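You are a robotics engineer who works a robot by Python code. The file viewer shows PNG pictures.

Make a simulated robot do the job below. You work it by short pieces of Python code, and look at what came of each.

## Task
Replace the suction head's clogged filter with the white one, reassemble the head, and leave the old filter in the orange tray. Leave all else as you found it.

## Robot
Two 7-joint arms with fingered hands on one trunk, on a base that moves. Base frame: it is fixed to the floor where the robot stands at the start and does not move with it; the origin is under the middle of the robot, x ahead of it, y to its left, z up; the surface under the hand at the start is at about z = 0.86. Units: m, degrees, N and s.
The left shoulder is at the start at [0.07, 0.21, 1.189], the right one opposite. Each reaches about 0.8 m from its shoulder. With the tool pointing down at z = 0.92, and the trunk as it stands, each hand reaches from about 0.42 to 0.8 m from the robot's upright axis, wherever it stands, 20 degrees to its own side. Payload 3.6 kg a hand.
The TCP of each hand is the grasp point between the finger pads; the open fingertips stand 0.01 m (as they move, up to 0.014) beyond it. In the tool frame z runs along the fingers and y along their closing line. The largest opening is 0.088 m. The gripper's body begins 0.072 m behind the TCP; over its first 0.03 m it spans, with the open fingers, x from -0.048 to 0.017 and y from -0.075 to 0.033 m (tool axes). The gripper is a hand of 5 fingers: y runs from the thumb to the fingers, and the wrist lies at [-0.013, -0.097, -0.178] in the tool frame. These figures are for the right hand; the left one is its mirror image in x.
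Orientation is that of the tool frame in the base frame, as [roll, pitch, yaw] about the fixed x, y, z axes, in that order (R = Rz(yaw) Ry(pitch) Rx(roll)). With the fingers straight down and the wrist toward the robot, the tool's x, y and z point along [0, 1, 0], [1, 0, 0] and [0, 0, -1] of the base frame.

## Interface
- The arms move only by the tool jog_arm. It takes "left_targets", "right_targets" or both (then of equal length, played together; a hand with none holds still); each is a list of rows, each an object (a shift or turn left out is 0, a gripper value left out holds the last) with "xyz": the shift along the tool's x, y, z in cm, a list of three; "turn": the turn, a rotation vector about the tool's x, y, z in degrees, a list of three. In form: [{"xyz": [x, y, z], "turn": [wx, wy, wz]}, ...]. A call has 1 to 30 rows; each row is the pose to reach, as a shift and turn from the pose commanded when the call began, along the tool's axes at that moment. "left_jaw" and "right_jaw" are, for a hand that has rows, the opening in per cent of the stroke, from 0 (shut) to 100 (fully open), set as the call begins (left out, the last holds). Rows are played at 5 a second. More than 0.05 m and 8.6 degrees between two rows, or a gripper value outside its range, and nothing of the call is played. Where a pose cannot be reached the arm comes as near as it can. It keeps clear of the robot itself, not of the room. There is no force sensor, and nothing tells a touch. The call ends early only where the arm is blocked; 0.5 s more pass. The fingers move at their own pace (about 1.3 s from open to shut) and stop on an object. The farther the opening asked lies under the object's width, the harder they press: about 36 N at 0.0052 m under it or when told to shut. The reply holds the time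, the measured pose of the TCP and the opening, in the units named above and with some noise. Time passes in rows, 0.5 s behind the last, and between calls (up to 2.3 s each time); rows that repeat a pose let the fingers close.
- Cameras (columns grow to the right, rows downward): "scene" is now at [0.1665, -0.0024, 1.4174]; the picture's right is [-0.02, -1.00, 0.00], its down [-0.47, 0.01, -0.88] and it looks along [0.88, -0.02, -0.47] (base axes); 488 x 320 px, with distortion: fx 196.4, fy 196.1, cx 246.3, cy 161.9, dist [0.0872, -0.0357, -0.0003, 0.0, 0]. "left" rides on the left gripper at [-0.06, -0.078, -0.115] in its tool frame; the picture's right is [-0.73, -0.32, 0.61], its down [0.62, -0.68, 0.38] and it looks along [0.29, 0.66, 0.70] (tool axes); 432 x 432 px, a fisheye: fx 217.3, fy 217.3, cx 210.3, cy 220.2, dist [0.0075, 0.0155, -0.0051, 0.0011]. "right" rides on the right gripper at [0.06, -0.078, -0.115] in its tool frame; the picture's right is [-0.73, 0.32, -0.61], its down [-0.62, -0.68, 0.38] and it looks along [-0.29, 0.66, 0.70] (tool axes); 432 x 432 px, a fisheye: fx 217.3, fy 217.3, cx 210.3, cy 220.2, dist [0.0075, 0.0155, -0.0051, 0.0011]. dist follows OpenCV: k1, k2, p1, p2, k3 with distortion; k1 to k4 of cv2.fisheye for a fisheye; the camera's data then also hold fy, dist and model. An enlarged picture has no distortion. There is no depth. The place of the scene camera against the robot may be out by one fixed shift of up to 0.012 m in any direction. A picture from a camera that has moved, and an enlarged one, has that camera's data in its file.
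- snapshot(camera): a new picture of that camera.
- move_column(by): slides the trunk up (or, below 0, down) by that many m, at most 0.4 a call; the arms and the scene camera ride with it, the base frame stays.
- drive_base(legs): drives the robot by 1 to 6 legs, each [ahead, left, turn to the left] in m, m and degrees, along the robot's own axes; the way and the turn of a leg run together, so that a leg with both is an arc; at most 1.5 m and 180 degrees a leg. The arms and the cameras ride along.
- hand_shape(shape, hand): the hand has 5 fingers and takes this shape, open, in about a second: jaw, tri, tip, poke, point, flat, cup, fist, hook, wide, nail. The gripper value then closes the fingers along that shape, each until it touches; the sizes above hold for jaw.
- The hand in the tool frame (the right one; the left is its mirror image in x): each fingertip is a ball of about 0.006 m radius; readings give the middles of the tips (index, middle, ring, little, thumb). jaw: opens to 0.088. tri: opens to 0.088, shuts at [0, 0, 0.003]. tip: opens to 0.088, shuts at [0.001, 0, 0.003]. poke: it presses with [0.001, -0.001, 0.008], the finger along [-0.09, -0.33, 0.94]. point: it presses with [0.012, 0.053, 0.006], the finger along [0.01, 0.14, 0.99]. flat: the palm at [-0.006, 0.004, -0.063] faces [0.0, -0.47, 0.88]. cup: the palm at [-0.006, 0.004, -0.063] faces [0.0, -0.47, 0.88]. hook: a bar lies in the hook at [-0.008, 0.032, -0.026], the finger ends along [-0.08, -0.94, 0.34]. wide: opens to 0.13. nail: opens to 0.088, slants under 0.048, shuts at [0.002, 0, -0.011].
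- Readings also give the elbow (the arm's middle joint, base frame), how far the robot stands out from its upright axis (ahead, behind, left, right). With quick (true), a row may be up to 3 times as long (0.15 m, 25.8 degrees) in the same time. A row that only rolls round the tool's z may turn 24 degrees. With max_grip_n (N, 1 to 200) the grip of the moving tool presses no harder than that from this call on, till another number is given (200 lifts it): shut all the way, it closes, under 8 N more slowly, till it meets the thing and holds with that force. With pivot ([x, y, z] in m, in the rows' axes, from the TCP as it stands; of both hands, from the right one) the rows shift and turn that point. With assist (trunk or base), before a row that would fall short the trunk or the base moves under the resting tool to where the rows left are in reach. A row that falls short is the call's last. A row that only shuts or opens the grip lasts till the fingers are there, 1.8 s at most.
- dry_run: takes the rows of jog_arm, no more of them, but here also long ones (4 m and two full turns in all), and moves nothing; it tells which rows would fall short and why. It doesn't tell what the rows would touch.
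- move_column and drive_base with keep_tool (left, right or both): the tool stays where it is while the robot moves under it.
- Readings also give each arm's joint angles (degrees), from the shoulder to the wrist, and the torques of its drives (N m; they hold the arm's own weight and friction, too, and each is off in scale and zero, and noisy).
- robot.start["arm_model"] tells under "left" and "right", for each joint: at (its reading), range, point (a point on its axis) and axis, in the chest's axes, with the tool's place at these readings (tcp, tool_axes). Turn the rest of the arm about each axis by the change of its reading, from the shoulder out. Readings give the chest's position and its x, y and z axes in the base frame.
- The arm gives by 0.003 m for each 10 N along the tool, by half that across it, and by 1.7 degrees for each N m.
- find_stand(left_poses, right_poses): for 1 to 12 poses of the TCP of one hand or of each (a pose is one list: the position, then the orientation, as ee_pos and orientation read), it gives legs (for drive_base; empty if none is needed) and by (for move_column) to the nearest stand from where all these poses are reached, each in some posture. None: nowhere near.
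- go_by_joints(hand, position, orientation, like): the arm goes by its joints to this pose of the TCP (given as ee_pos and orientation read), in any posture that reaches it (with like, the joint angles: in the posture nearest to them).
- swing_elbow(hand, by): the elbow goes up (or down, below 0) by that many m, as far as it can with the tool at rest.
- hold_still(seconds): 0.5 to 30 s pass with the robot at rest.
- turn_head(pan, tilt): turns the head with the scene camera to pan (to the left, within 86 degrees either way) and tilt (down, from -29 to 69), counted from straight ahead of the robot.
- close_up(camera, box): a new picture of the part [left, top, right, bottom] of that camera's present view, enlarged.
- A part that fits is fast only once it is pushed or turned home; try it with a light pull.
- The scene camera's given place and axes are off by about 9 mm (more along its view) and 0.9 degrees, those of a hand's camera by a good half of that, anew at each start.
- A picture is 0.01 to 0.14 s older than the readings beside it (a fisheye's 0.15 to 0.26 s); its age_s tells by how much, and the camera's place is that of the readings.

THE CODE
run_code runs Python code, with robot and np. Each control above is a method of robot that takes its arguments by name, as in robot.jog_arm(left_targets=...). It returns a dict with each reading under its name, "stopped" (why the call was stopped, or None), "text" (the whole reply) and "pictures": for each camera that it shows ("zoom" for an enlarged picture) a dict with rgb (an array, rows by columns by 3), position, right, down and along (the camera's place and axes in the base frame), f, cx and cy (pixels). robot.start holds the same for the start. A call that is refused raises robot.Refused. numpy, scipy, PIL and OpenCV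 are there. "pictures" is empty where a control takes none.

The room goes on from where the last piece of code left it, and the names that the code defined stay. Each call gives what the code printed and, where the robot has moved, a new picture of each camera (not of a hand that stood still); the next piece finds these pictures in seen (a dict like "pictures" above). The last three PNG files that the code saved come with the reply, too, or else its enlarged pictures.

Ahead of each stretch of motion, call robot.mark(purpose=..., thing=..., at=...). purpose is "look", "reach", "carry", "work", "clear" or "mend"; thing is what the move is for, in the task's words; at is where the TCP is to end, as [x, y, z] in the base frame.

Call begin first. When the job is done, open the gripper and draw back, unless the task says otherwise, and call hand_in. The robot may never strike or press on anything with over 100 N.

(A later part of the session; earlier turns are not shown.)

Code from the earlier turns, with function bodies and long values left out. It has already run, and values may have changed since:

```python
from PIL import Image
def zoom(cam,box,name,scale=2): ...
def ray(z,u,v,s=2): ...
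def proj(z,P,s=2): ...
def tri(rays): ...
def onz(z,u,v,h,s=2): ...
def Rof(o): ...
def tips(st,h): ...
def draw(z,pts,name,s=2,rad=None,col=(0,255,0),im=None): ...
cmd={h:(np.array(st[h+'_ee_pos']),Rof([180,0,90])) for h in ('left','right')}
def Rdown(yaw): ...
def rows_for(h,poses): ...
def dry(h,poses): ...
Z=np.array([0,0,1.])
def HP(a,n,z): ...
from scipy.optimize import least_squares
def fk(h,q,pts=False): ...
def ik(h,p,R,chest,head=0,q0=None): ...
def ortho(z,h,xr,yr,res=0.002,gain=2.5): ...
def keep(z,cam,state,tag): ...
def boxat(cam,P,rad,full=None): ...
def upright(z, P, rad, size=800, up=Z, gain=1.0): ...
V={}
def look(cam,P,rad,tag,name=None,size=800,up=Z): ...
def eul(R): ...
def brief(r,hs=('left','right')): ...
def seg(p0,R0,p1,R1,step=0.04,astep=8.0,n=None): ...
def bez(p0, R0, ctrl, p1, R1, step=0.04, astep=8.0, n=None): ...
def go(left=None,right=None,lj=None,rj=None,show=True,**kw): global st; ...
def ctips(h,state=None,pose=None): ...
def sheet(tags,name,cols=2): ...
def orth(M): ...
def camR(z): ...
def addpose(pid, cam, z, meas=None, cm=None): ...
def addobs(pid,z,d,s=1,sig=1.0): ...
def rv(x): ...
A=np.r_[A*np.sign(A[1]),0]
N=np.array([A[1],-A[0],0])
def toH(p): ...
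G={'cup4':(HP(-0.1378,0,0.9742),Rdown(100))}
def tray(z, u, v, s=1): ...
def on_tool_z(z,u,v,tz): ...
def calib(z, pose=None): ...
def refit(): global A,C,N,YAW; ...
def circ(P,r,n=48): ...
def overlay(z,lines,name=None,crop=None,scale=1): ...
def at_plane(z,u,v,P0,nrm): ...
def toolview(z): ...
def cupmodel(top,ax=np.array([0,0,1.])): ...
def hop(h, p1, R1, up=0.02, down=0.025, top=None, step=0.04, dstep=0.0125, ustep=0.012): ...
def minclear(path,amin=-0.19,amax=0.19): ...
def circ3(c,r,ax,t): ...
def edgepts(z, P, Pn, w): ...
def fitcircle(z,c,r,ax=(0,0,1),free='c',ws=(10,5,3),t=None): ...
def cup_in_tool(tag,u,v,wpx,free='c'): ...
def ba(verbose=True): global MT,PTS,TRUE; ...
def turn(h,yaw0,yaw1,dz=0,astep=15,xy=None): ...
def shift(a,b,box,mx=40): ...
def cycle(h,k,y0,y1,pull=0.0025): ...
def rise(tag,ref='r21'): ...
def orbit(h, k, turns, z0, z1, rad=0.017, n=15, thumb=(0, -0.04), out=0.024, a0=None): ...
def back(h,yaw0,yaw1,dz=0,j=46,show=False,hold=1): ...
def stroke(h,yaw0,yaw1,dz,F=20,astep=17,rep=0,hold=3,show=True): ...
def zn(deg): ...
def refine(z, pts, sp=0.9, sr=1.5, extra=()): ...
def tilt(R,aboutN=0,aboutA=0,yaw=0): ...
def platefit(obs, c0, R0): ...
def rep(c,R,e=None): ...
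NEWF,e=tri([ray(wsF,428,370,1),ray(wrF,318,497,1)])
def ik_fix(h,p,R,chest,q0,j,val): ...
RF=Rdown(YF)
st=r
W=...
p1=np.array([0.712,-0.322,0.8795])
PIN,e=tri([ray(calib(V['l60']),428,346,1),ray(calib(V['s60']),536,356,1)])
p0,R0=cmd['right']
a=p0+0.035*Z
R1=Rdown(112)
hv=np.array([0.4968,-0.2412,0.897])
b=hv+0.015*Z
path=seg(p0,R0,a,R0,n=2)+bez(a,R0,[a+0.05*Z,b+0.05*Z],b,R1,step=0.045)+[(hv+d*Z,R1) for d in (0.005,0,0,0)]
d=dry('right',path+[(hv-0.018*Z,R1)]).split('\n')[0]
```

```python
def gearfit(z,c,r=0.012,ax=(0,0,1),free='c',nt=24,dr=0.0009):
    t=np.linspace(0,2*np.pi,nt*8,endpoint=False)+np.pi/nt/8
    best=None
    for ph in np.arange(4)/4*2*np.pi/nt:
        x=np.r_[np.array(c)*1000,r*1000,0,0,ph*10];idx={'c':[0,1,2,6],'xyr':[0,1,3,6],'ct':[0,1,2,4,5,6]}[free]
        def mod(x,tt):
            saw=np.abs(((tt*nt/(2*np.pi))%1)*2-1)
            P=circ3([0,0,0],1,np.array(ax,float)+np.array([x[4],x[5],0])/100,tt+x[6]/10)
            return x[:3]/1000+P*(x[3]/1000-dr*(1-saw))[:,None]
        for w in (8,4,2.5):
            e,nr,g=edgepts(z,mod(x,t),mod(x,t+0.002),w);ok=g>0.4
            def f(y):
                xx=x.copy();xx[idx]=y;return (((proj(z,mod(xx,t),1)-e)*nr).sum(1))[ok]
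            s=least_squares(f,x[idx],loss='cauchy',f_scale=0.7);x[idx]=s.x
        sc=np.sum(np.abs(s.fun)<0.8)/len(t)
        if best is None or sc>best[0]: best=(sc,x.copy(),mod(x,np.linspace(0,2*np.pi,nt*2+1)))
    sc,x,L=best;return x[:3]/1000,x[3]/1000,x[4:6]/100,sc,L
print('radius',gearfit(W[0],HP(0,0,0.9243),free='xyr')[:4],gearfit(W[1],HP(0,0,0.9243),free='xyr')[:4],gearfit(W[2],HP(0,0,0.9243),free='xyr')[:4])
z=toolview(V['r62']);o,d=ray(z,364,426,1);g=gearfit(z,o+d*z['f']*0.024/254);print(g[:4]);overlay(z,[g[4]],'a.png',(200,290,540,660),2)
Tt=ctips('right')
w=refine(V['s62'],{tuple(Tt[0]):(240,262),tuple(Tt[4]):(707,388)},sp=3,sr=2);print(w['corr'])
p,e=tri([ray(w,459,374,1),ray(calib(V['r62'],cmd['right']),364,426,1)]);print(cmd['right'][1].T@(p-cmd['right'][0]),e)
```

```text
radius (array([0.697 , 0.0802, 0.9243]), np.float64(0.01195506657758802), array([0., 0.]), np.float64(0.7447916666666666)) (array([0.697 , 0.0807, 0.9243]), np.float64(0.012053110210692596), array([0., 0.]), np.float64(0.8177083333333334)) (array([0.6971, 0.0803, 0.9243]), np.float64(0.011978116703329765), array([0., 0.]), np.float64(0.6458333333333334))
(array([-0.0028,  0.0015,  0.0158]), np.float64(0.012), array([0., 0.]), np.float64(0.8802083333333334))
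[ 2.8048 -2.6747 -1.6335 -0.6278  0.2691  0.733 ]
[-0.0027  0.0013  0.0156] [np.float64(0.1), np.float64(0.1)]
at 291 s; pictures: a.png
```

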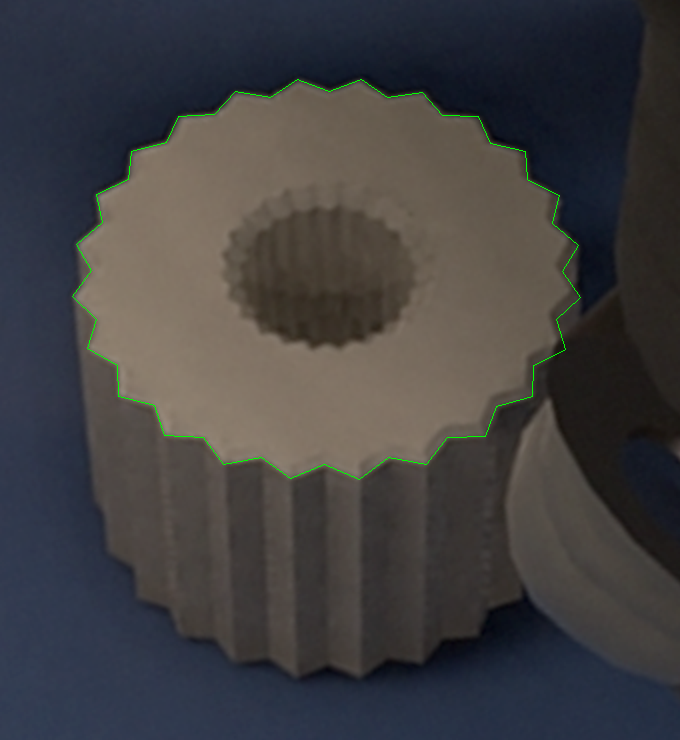

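```python
p0,R0=cmd['right'];p1=p0+R0@np.array([-0.0028,0.0010,0.0177])
r=go(right=[(p1+d*Z,R0) for d in (0.01,0.003,0)],show=False)
r=go(right=[cmd['right']],rj=0,max_grip_n=11)
look('right',p1,0.035,'r63');print(gearfit(toolview(V['r63']),[0,0.0005,-0.002],free='c')[:4])
a=p1+0.02*Z
hv=HP(-0.0012,0.0012,0.9385);b=HP(-0.0012,0.0012,0.985)
path=seg(p1,R0,a,R0,n=2)+bez(a,R0,[a+0.13*Z,b+0.06*Z],b,RF,step=0.045)+[(hv+d*Z,RF) for d in (0.028,0.012,0.003,0,0,0)]
print(np.round([toH(p) for p,R in path],3));d=dry('right',path).split('\n')[0];print(d);assert d.startswith('every')
robot.mark(purpose='carry',thing='white filter',at=G['filter'][0].tolist())
r=go(right=path)
look('right',HP(0,0,0.93),0.035,'r64','a.png');look('left',HP(0,0,0.93),0.04,'l64','b.png');look('scene',HP(0,0,0.93),0.04,'s64','c.png')
```

```text
t 293.5 stopped None
right pos [0.497, -0.2423, 0.8789] err mm [-1.8  1.1 -0.4] ori [-180.0, 0.0, 112.0] rot err [-0.  0.  0.] w 0.0178
   q [82.2, 87.9, -111.8, 130.7, -135.9, 36.5, -138.8] tau [5.65, 1.09, 4.67, 1.09, -0.04, -0.31, -0.04]
   tips [[0.0006, 0.0133, 0.0043], [-0.0065, -0.0027, -0.0442], [-0.0212, -0.0056, -0.0498], [-0.03, -0.0065, -0.0557], [-0.0001, -0.0162, 0.0027]]
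(array([-0.0035,  0.0052,  0.0045]), np.float64(0.012), array([0., 0.]), np.float64(0.2864583333333333))
[[-0.374 -0.067  0.889]
 [-0.374 -0.067  0.899]
 [-0.371 -0.066  0.92 ]
 [-0.358 -0.064  0.943]
 [-0.334 -0.059  0.965]
 [-0.302 -0.054  0.983]
 [-0.265 -0.047  0.997]
 [-0.226 -0.04   1.007]
 [-0.185 -0.032  1.014]
 [-0.144 -0.025  1.018]
 [-0.105 -0.018  1.019]
 [-0.069 -0.011  1.016]
 [-0.037 -0.005  1.011]
 [-0.012 -0.001  1.001]
 [-0.001  0.001  0.985]
 [-0.001  0.001  0.966]
 [-0.001  0.001  0.95 ]
 [-0.001  0.001  0.942]
 [-0.001  0.001  0.938]
 [-0.001  0.001  0.938]
 [-0.001  0.001  0.938]]
every row is in reach
t 298.6 stopped None
right pos [0.6969, 0.0788, 0.9386] err mm [-1.2  0.2  0.1] ori [-179.8, -0.1, 137.9] rot err [-0.1  0.2 -0.1] w 0.0177
   q [86.0, 19.5, -97.1, 78.8, -102.3, 45.0, -163.3] tau [16.73, 0.11, 5.76, -0.29, 0.09, -0.46, -0.06]
   tips [[0.0008, 0.0129, 0.0028], [-0.0062, -0.0015, -0.0494], [-0.0205, -0.0047, -0.0548], [-0.0312, -0.0039, -0.0587], [0.0007, -0.0168, 0.003]]
at 299 s; pictures: scene, right, a.png, b.png, c.png
```

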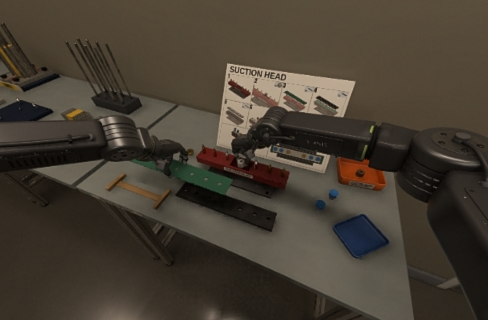

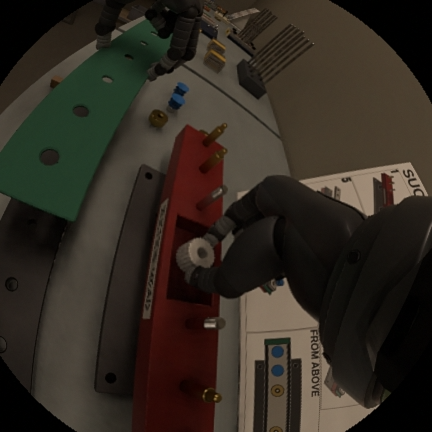

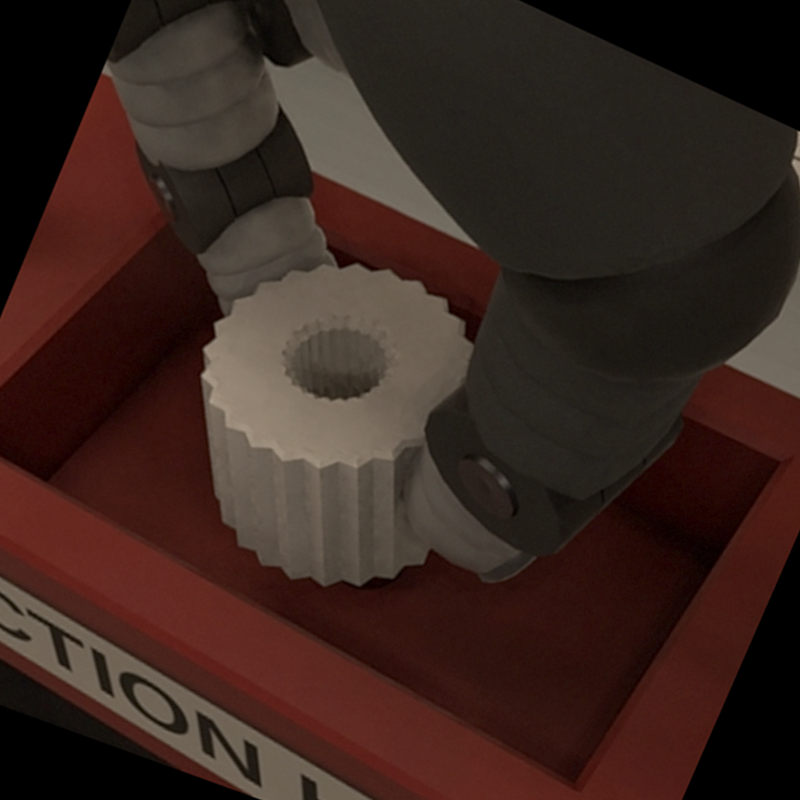

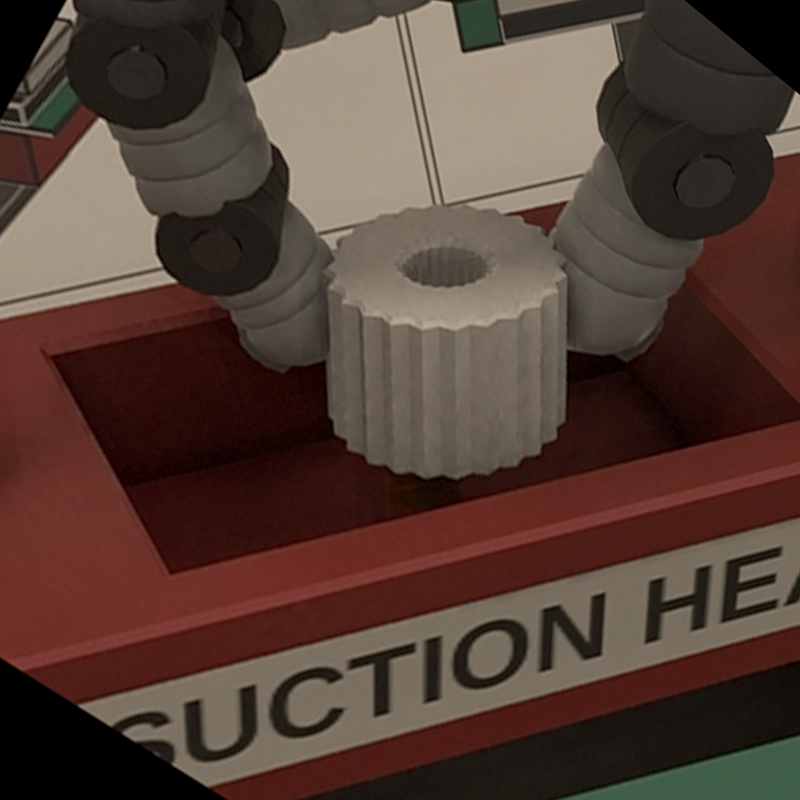

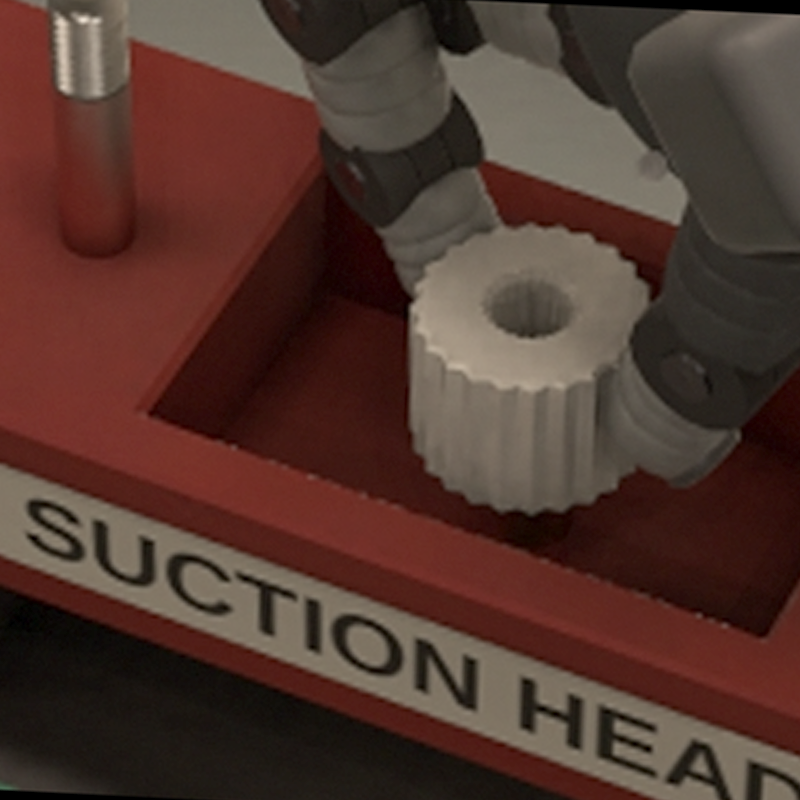

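```python
PK=dict(BL=HP(0.034,0.0201,0.926),FL=HP(0.0339,-0.0202,0.926),BR=HP(-0.0349,0.0198,0.926),FR=HP(-0.035,-0.0207,0.926));PK={k:tuple(v) for k,v in PK.items()}
w0=[refine(V['l60'],{PK['BL']:(36,250),PK['FL']:(164,483),PK['BR']:(652,117)}),refine(V['s60'],{PK['BL']:(320,67),PK['FL']:(132,328),PK['FR']:(777,560)},sp=1.5,sr=3)]
PIN,e=tri([ray(w0[0],428,346,1),ray(w0[1],536,356,1)]);print('pin',toH(PIN),e)
W=[refine(V['l64'],{PK['BL']:(41,346),PK['FL']:(171,575)}),refine(V['s64'],{PK['FL']:(137,414),PK['FR']:(768,638)},sp=1.5,sr=3),refine(V['r64'],{PK['BR']:(793,456),PK['FR']:(580,789)})]
print([np.round(w['corr'],1) for w in W])
top,e=tri([ray(w,*uv,1) for w,uv in zip(W,[(446,263),(530,305),(338,358)])]);print('top',toH(top),e)
for w in W:
    g=gearfit(w,top,free='ct');print(toH(g[0]),g[2],g[3])
print('pin shaft from left',toH(at_plane(W[0],423,495,PIN,(W[0]['position']-PIN)*[1,1,0])))
ims=[overlay(w,[circ(top,0.012),circ(top-0.0175*Z,0.012),(circ(PIN,0.004),(255,0,0))],None,(150,150,700,650)) for w in W]
Image.fromarray(np.hstack([np.array(i) for i in ims])).save('a.png')
```

```text
pin [-0.0003 -0.0002  0.9184] [np.float64(0.1), np.float64(0.1)]
[array([ 0.1, -0.2, -0.7,  0.3,  0.7, -0.5]), array([ 0.2, -0. , -0.4,  1.3, -0.3, -2.4]), array([-0. ,  1.2, -0.6,  0.5,  0.2,  0.4])]
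top [-0.0009 -0.0042  0.9423] [np.float64(0.2), np.float64(0.7), np.float64(0.6)]
[-0.0008 -0.0039  0.942 ] [0.0201 0.0147] 0.734375
[-0.0025 -0.0056  0.9439] [0.0295 0.0086] 0.5989583333333334
[-0.0002 -0.0042  0.9414] [0.029  0.0079] 0.78125
pin shaft from left [-0.0003 -0.0002  0.9114]
at 299 s; pictures: a.png
```

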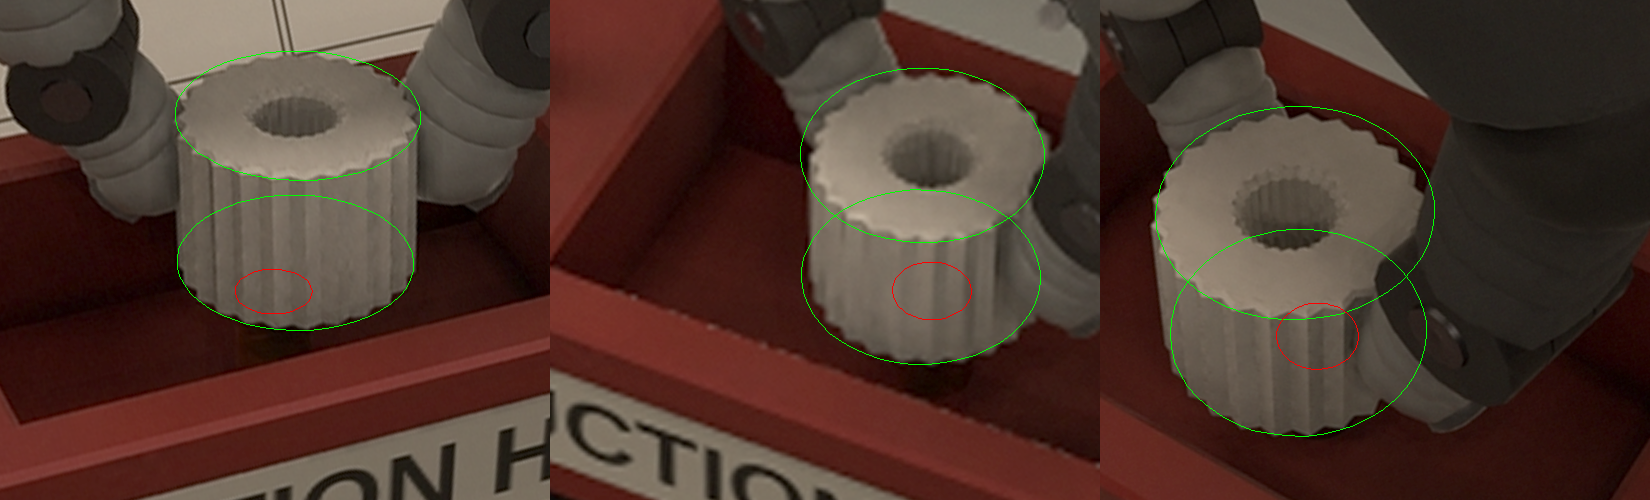

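```python
p0,R0=cmd['right'];p1=p0+0.0008*A+0.0042*N-0.003*Z
r=go(right=[(p1+0.002*Z,R0),(p1,R0),(p1,R0)])
look('right',HP(0,0,0.93),0.035,'r65','a.png');look('left',HP(0,0,0.93),0.04,'l65','b.png');look('scene',HP(0,0,0.93),0.04,'s65','c.png')
```

```text
t 299.6 stopped None
right pos [0.7007, 0.0785, 0.9353] err mm [-1.6  0.7 -0.2] ori [-179.8, -0.1, 137.9] rot err [-0.1  0.2 -0.1] w 0.0174
   q [85.5, 19.1, -97.0, 77.5, -101.7, 44.7, -164.6] tau [16.06, 0.02, 5.49, -0.29, 0.01, -0.39, -0.06]
   tips [[0.0008, 0.0129, 0.0028], [-0.0062, -0.0015, -0.0494], [-0.0205, -0.0047, -0.0548], [-0.0312, -0.0039, -0.0587], [0.0021, -0.0154, 0.0018]]
at 300 s; pictures: scene, right, a.png, b.png, c.png
```

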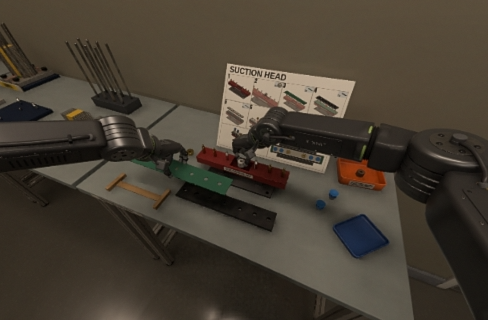

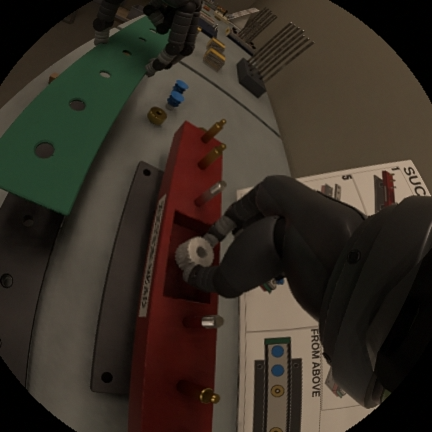

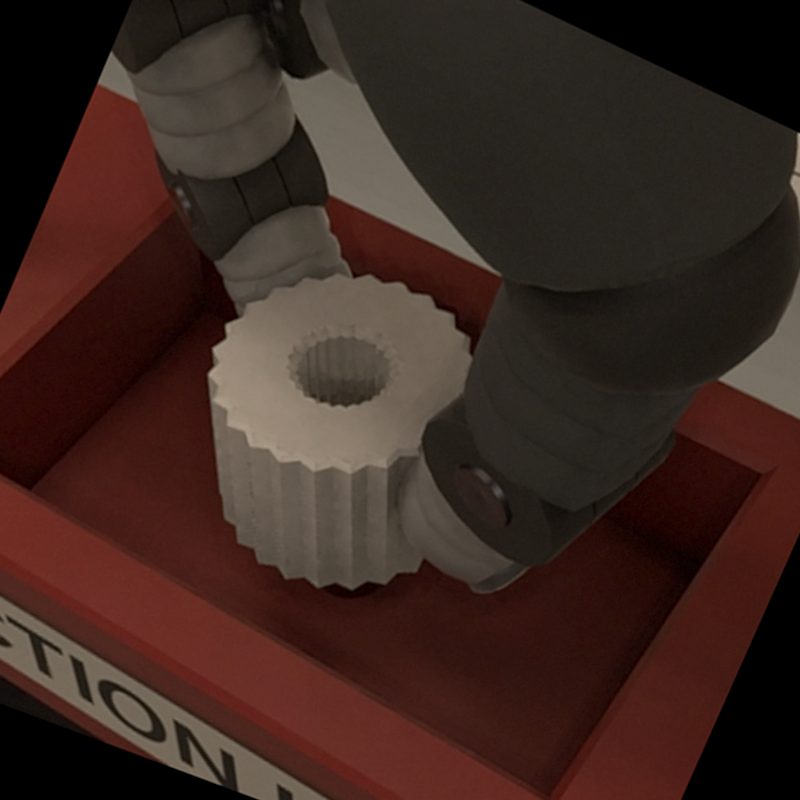

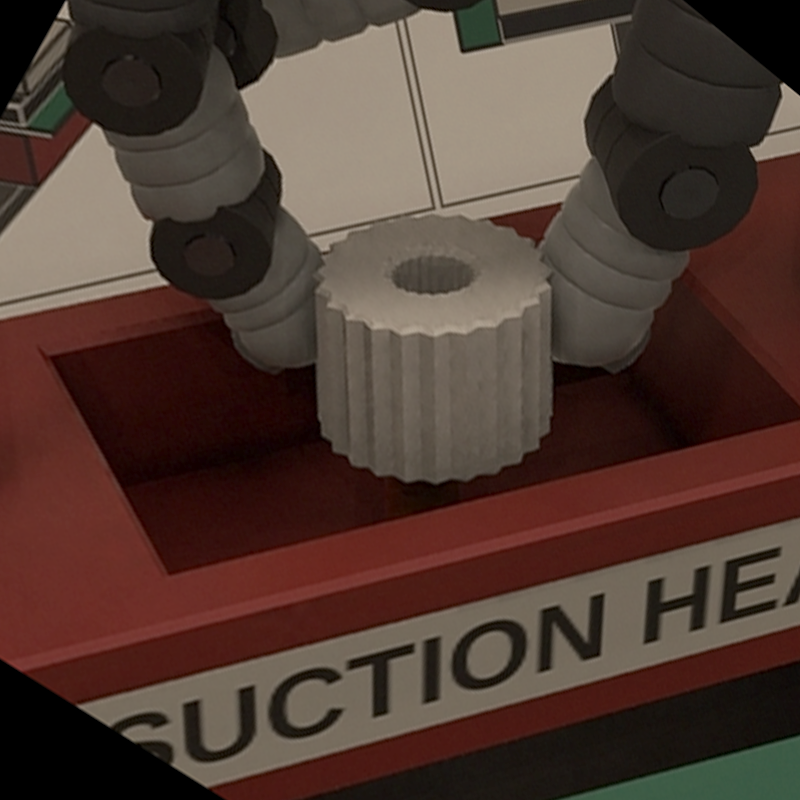

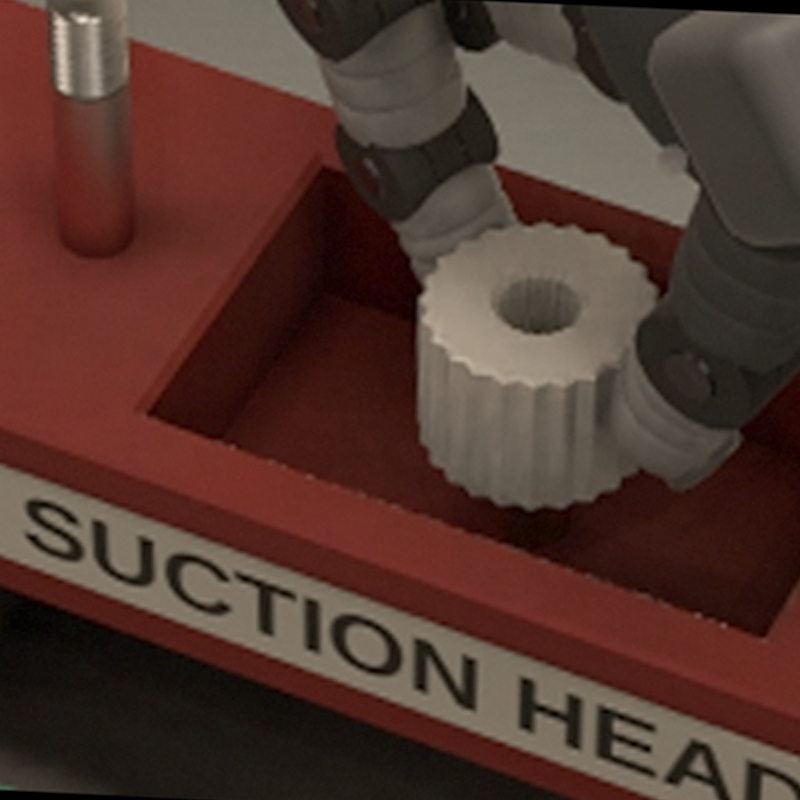

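```python
W=[refine(V['l65'],{PK['BL']:(39,346),PK['FL']:(169,575)}),refine(V['s65'],{PK['FL']:(136,414),PK['FR']:(767,638)},sp=1.5,sr=3)]
top,e=tri([ray(w,*uv,1) for w,uv in zip(W,[(433,272),(538,302)])]);print('top',toH(top),e)
err=(PIN-top)*[1,1,0];print(err);err=np.clip(0.7*err,-0.0012,0.0012)
p0,R0=cmd['right'];q=p0+err
robot.mark(purpose='work',thing='white filter',at=[q[0],q[1],0.9185])
path=[(np.array([q[0],q[1],z]),R0) for z in (0.9345,0.9325,0.930,0.927,0.924,0.9215,0.920,0.9185,0.9185)]
r=go(right=path,max_grip_n=13)
look('right',HP(0,0,0.92),0.035,'r66','a.png');look('left',HP(0,0,0.925),0.06,'l66','b.png');look('scene',HP(0,0,0.925),0.04,'s66','c.png')
```

```text
top [-0.0011 -0.0007  0.9392] [np.float64(0.1), np.float64(0.1)]
[ 0.0007  0.0005 -0.    ]
t 301.6 stopped None
right pos [0.7013, 0.0778, 0.9197] err mm [-1.5 -0.4  1.2] ori [-179.9, -0.1, 137.9] rot err [-0.   0.1 -0.1] w 0.0174
   q [83.9, 18.6, -97.6, 76.4, -102.8, 43.2, -164.7] tau [14.25, -0.58, 4.38, -0.19, 0.14, -0.05, -0.08]
   tips [[-0.0003, 0.0132, 0.0031], [-0.0062, -0.0015, -0.0494], [-0.0205, -0.0047, -0.0548], [-0.0312, -0.0039, -0.0587], [0.0014, -0.0163, 0.0028]]
at 302 s; pictures: scene, right, a.png, b.png, c.png
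```

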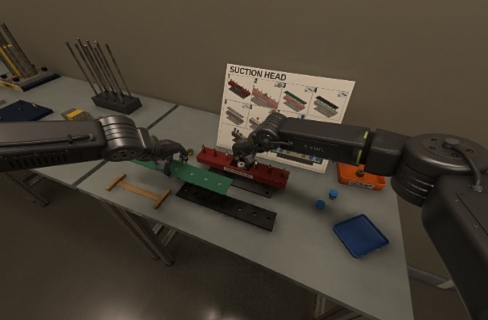

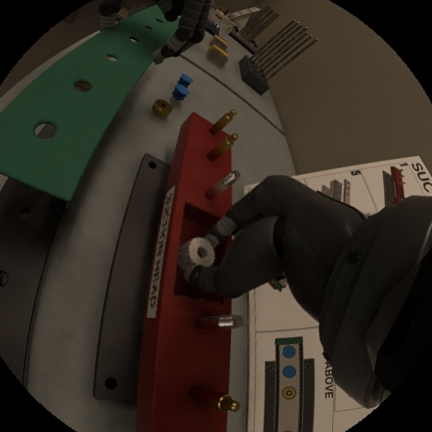

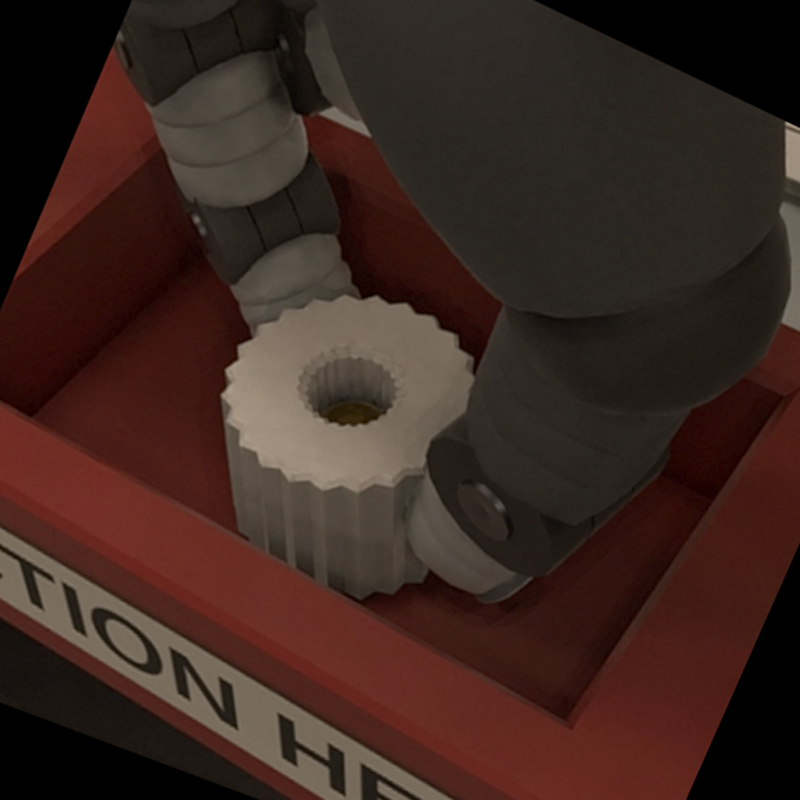

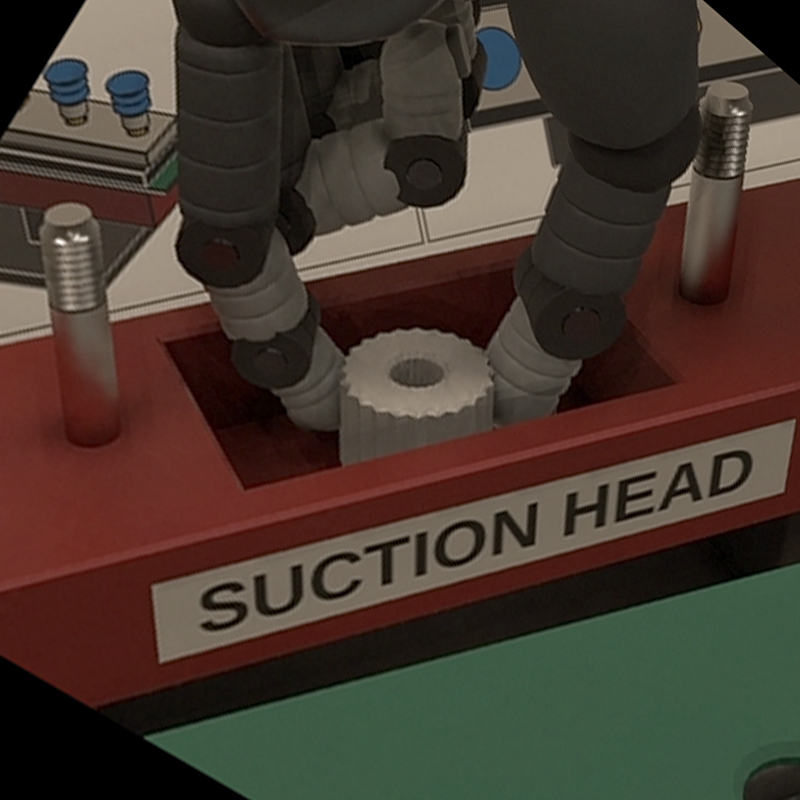

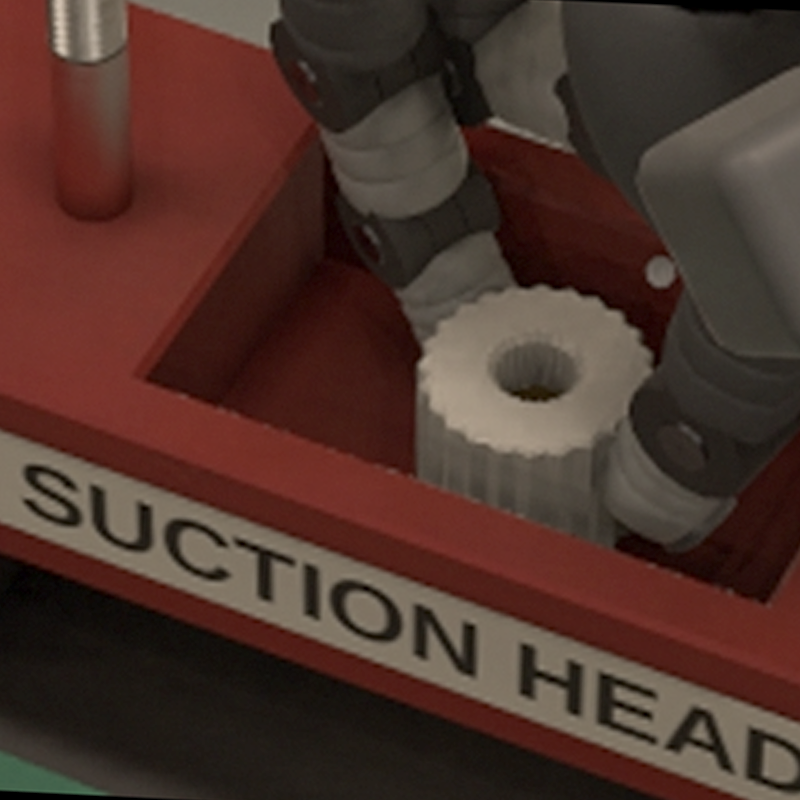

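```python
p0,R0=cmd['right'];atz=lambda z:(np.array([p0[0],p0[1],z]),R0)
r=go(right=[atz(0.917),atz(0.9158),atz(0.9158)],max_grip_n=16)
look('left',HP(0,0,0.925),0.04,'l67','a.png')
r=go(right=[atz(0.918),atz(0.9205),atz(0.9218),atz(0.9218),atz(0.9218)])
look('left',HP(0,0,0.925),0.04,'l68','b.png')
```

```text
t 302.3 stopped None
right pos [0.7018, 0.0791, 0.9191] err mm [-1.   0.9  3.3] ori [179.9, 0.0, 137.9] rot err [ 0.1 -0.1 -0.1] w 0.0165
   q [83.8, 18.6, -97.6, 76.2, -102.9, 43.0, -164.7] tau [11.56, 0.21, 2.46, 0.69, 0.23, 0.41, -0.07]
   tips [[0.0044, 0.0125, 0.0032], [-0.0062, -0.0015, -0.0494], [-0.0205, -0.0047, -0.0548], [-0.0312, -0.0039, -0.0587], [-0.0024, -0.016, 0.0013]]
t 303.4 stopped None
right pos [0.7021, 0.0776, 0.922] err mm [-0.7 -0.6  0.2] ori [-179.9, 0.0, 137.9] rot err [-0.1  0.1 -0.1] w 0.0158
   q [84.2, 18.6, -97.4, 76.4, -102.5, 43.5, -164.9] tau [16.8, -0.84, 5.87, 0.09, 0.11, -0.4, -0.08]
   tips [[-0.0007, 0.0125, 0.0034], [-0.0062, -0.0015, -0.0494], [-0.0205, -0.0047, -0.0548], [-0.0312, -0.0039, -0.0587], [0.0013, -0.0157, 0.0027]]
at 303 s; pictures: scene, a.png, b.png
```

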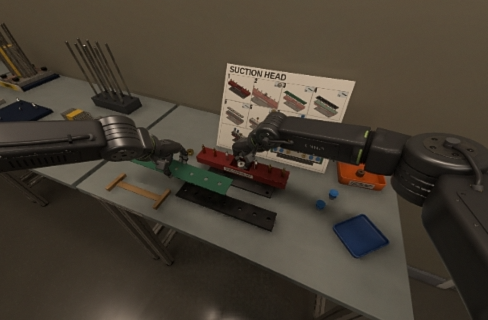

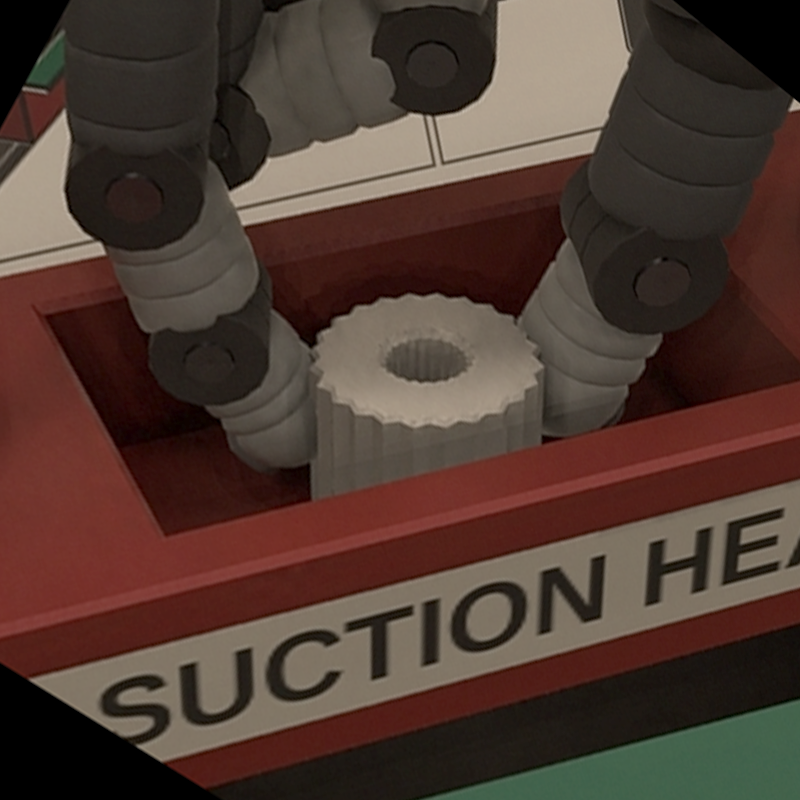

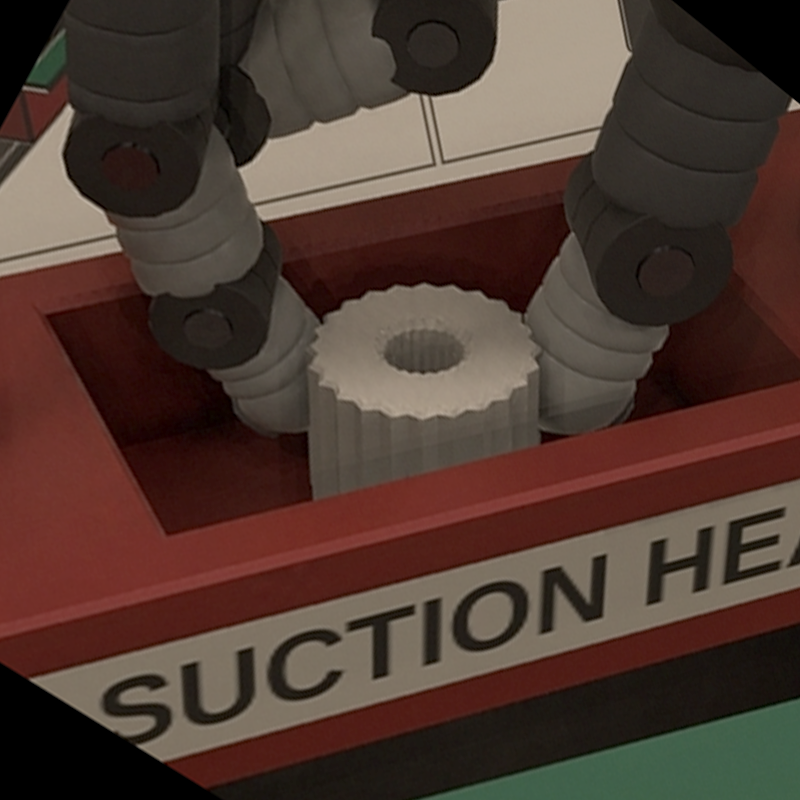

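```python
robot.mark(purpose='work',thing='white filter',at=[p0[0],p0[1],0.914])
r=go(right=[atz(z) for z in (0.927,0.933,0.9355,0.9355,0.9325,0.929,0.926,0.924,0.9225,0.9225,0.9225)],max_grip_n=16)
look('left',HP(0,0,0.925),0.04,'l69','a.png')
r=go(right=[atz(z) for z in (0.920,0.917,0.915,0.9138,0.9138,0.9138)],max_grip_n=19)
look('left',HP(0,0,0.925),0.04,'l70','b.png')
r=go(right=[atz(z) for z in (0.917,0.9195,0.921,0.921,0.921)])
look('left',HP(0,0,0.925),0.04,'l71','c.png')
```

```text
t 305.7 stopped None
right pos [0.7033, 0.0776, 0.9226] err mm [ 0.5 -0.6  0.1] ori [-179.9, 0.0, 137.9] rot err [-0.1  0.1 -0.1] w 0.0153
   q [84.2, 18.7, -97.3, 76.4, -102.4, 43.7, -165.0] tau [16.21, -0.84, 5.66, -0.09, -0.03, -0.38, -0.05]
   tips [[-0.0007, 0.0125, 0.0034], [-0.0062, -0.0015, -0.0494], [-0.0205, -0.0047, -0.0548], [-0.0312, -0.0039, -0.0587], [0.0, -0.017, 0.0026]]
t 307.1 stopped None
right pos [0.7018, 0.0778, 0.9173] err mm [-1.  -0.4  3.5] ori [179.8, 0.1, 137.8] rot err [ 0.1 -0.2 -0.2] w 0.0155
   q [83.6, 18.5, -97.5, 75.9, -102.9, 42.9, -165.0] tau [11.16, -0.1, 1.89, 0.5, 0.31, 0.54, -0.04]
   tips [[0.0011, 0.0118, 0.004], [-0.0062, -0.0015, -0.0494], [-0.0205, -0.0047, -0.0548], [-0.0312, -0.0039, -0.0587], [-0.0006, -0.0165, 0.0014]]
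t 308.2 stopped None
right pos [0.7036, 0.0784, 0.9204] err mm [ 0.8  0.2 -0.6] ori [-179.8, 0.0, 137.8] rot err [-0.1  0.1 -0.2] w 0.015
   q [84.0, 18.7, -97.4, 76.4, -102.8, 43.5, -164.8] tau [16.54, -1.77, 5.46, 0.51, 0.54, -0.22, -0.03]
   tips [[0.0014, 0.012, 0.0025], [-0.0062, -0.0015, -0.0494], [-0.0205, -0.0047, -0.0548], [-0.0312, -0.0039, -0.0587], [-0.0004, -0.0155, 0.0018]]
at 308 s; pictures: scene, a.png, b.png, c.png
```

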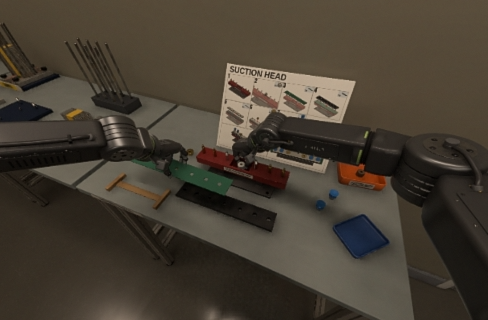

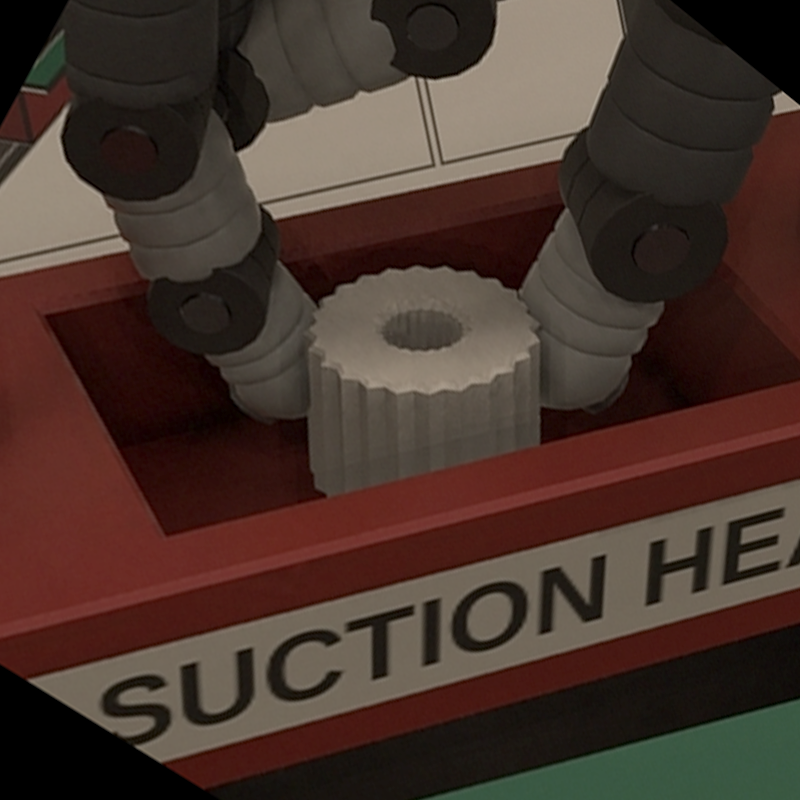

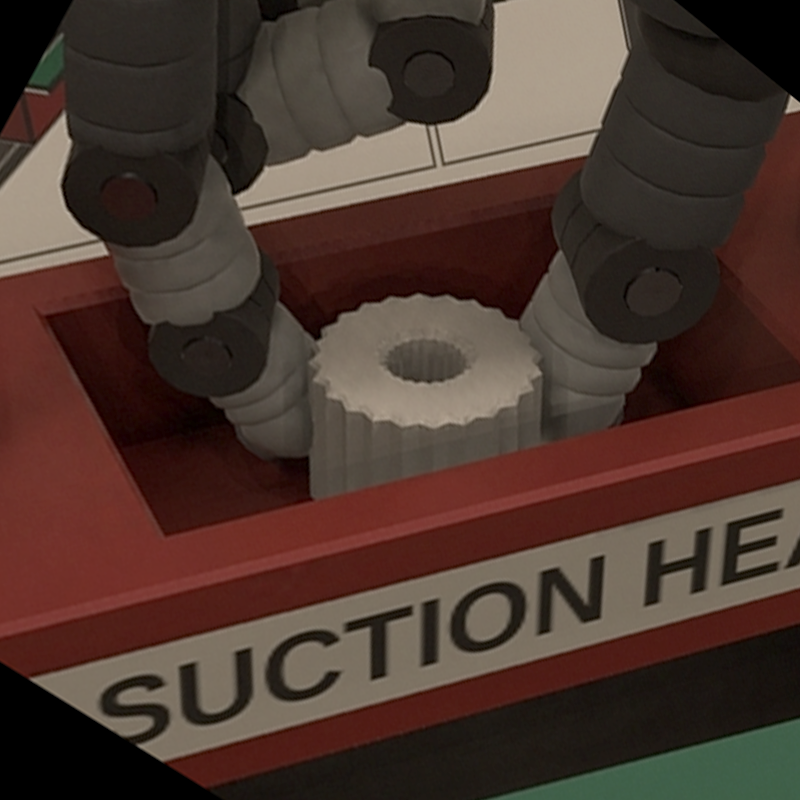

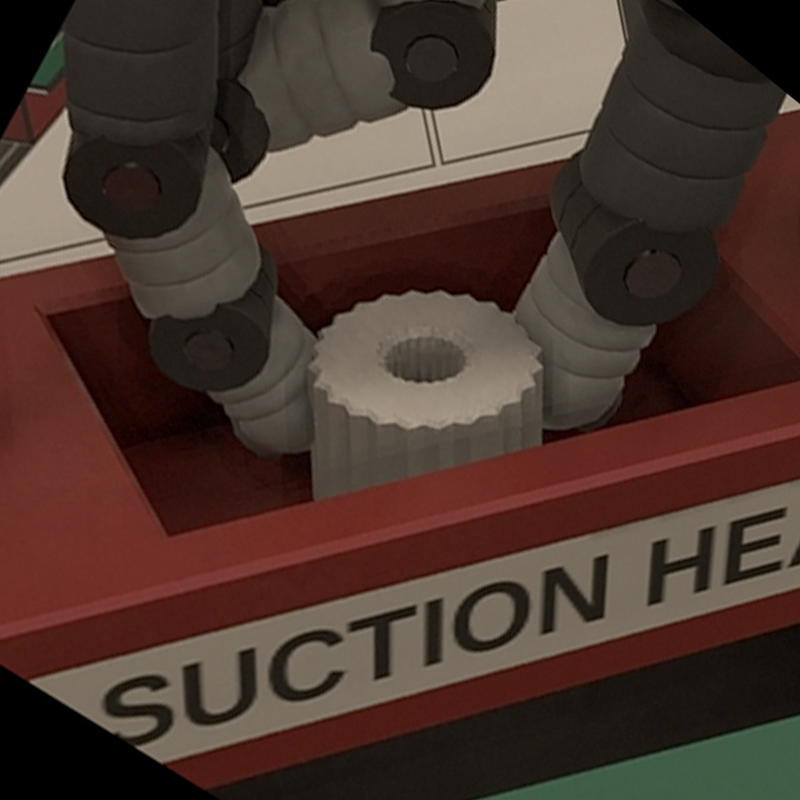

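```python
print({h:(np.round(toH(cmd[h][0]),4)) for h in cmd})
print(st['text'] if 'text' in st else st.keys())
```

```text
{'left': array([ 0.15 , -0.12 ,  0.965]), 'right': array([0.0001, 0.0057, 0.921 ])}
time: 308.2
left_ee_pos: [0.6399, 0.2638, 0.9646]
left_orientation: [-180.0, -2.8, 68.5]
left_width: 0.0446
left_shape: tri
left_fingertips: [[-0.0068, 0.0275, 0.0042], [0.0073, 0.0276, 0.0027], [0.021, -0.0036, -0.055], [0.0312, -0.0046, -0.0583], [-0.0002, -0.0291, 0.0028]]
left_joint angles: [111.0, 56.2, -124.6, 112.4, 64.0, -42.2, 47.2]
left_joint torques: [12.42, -2.21, 6.75, -0.48, -0.28, 0.29, -0.05]
left_elbow: [0.355, 0.5042, 1.2422]
right_ee_pos: [0.7036, 0.0784, 0.9204]
right_orientation: [-179.8, 0.0, 137.8]
right_width: 0.015
right_shape: tip
right_fingertips: [[0.0014, 0.012, 0.0025], [-0.0062, -0.0015, -0.0494], [-0.0205, -0.0047, -0.0548], [-0.0312, -0.0039, -0.0587], [-0.0004, -0.0155, 0.0018]]
right_joint angles: [84.0, 18.7, -97.4, 76.4, -102.8, 43.5, -164.8]
right_joint torques: [16.54, -1.77, 5.46, 0.51, 0.54, -0.22, -0.03]
right_elbow: [0.4683, -0.2323, 1.1531]
right joints allow a turn about the tool's z of: [110.0, 0.0]
trunk travel left (down, up): [-0.727, 0.213]
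robot x, y, heading: [0.1018, 0.049, 0.1]
stands out: [0.654, 0.267, 0.529, 0.349]
chest position: [0.1057, 0.0502, 1.1891]
chest axes: [[1.0, 0.0, -0.0042], [0.0, 1.0, -0.0009], [0.0042, 0.0009, 1.0]]
head pan, tilt: [0.0, 44.9]
at 308 s; pictures: none, as the robot has not moved
```

```python
robot.mark(purpose="clear",thing="white filter",at=[float(p0[0]),float(p0[1]),0.99])
path=[atz(0.9205)]*3+[atz(z) for z in (0.925,0.932,0.942,0.956,0.972,0.984,0.99,0.99)]
r=go(right=path,rj=32)
look('right',HP(0,0,0.924),0.04,'m1','m1.png');look('left',HP(0,0,0.924),0.05,'m2','m2.png');look('scene',HP(0,0,0.924),0.08,'m3','m3.png')
```

```text
t 311.5 stopped None
right pos [0.702, 0.0781, 0.9891] err mm [-0.8 -0.1 -0.9] ori [-179.8, 0.0, 137.8] rot err [-0.1  0.1 -0.2] w 0.0301
   q [91.2, 19.7, -95.3, 78.9, -96.9, 49.3, -165.2] tau [16.79, -0.62, 6.06, -0.57, 0.12, -0.35, -0.07]
   tips [[0.0004, 0.0194, 0.0028], [-0.007, -0.0037, -0.04], [-0.0208, -0.0064, -0.0468], [-0.0307, -0.0067, -0.0518], [0.0004, -0.0213, 0.0017]]
at 311 s; pictures: scene, right, m1.png, m2.png, m3.png
```

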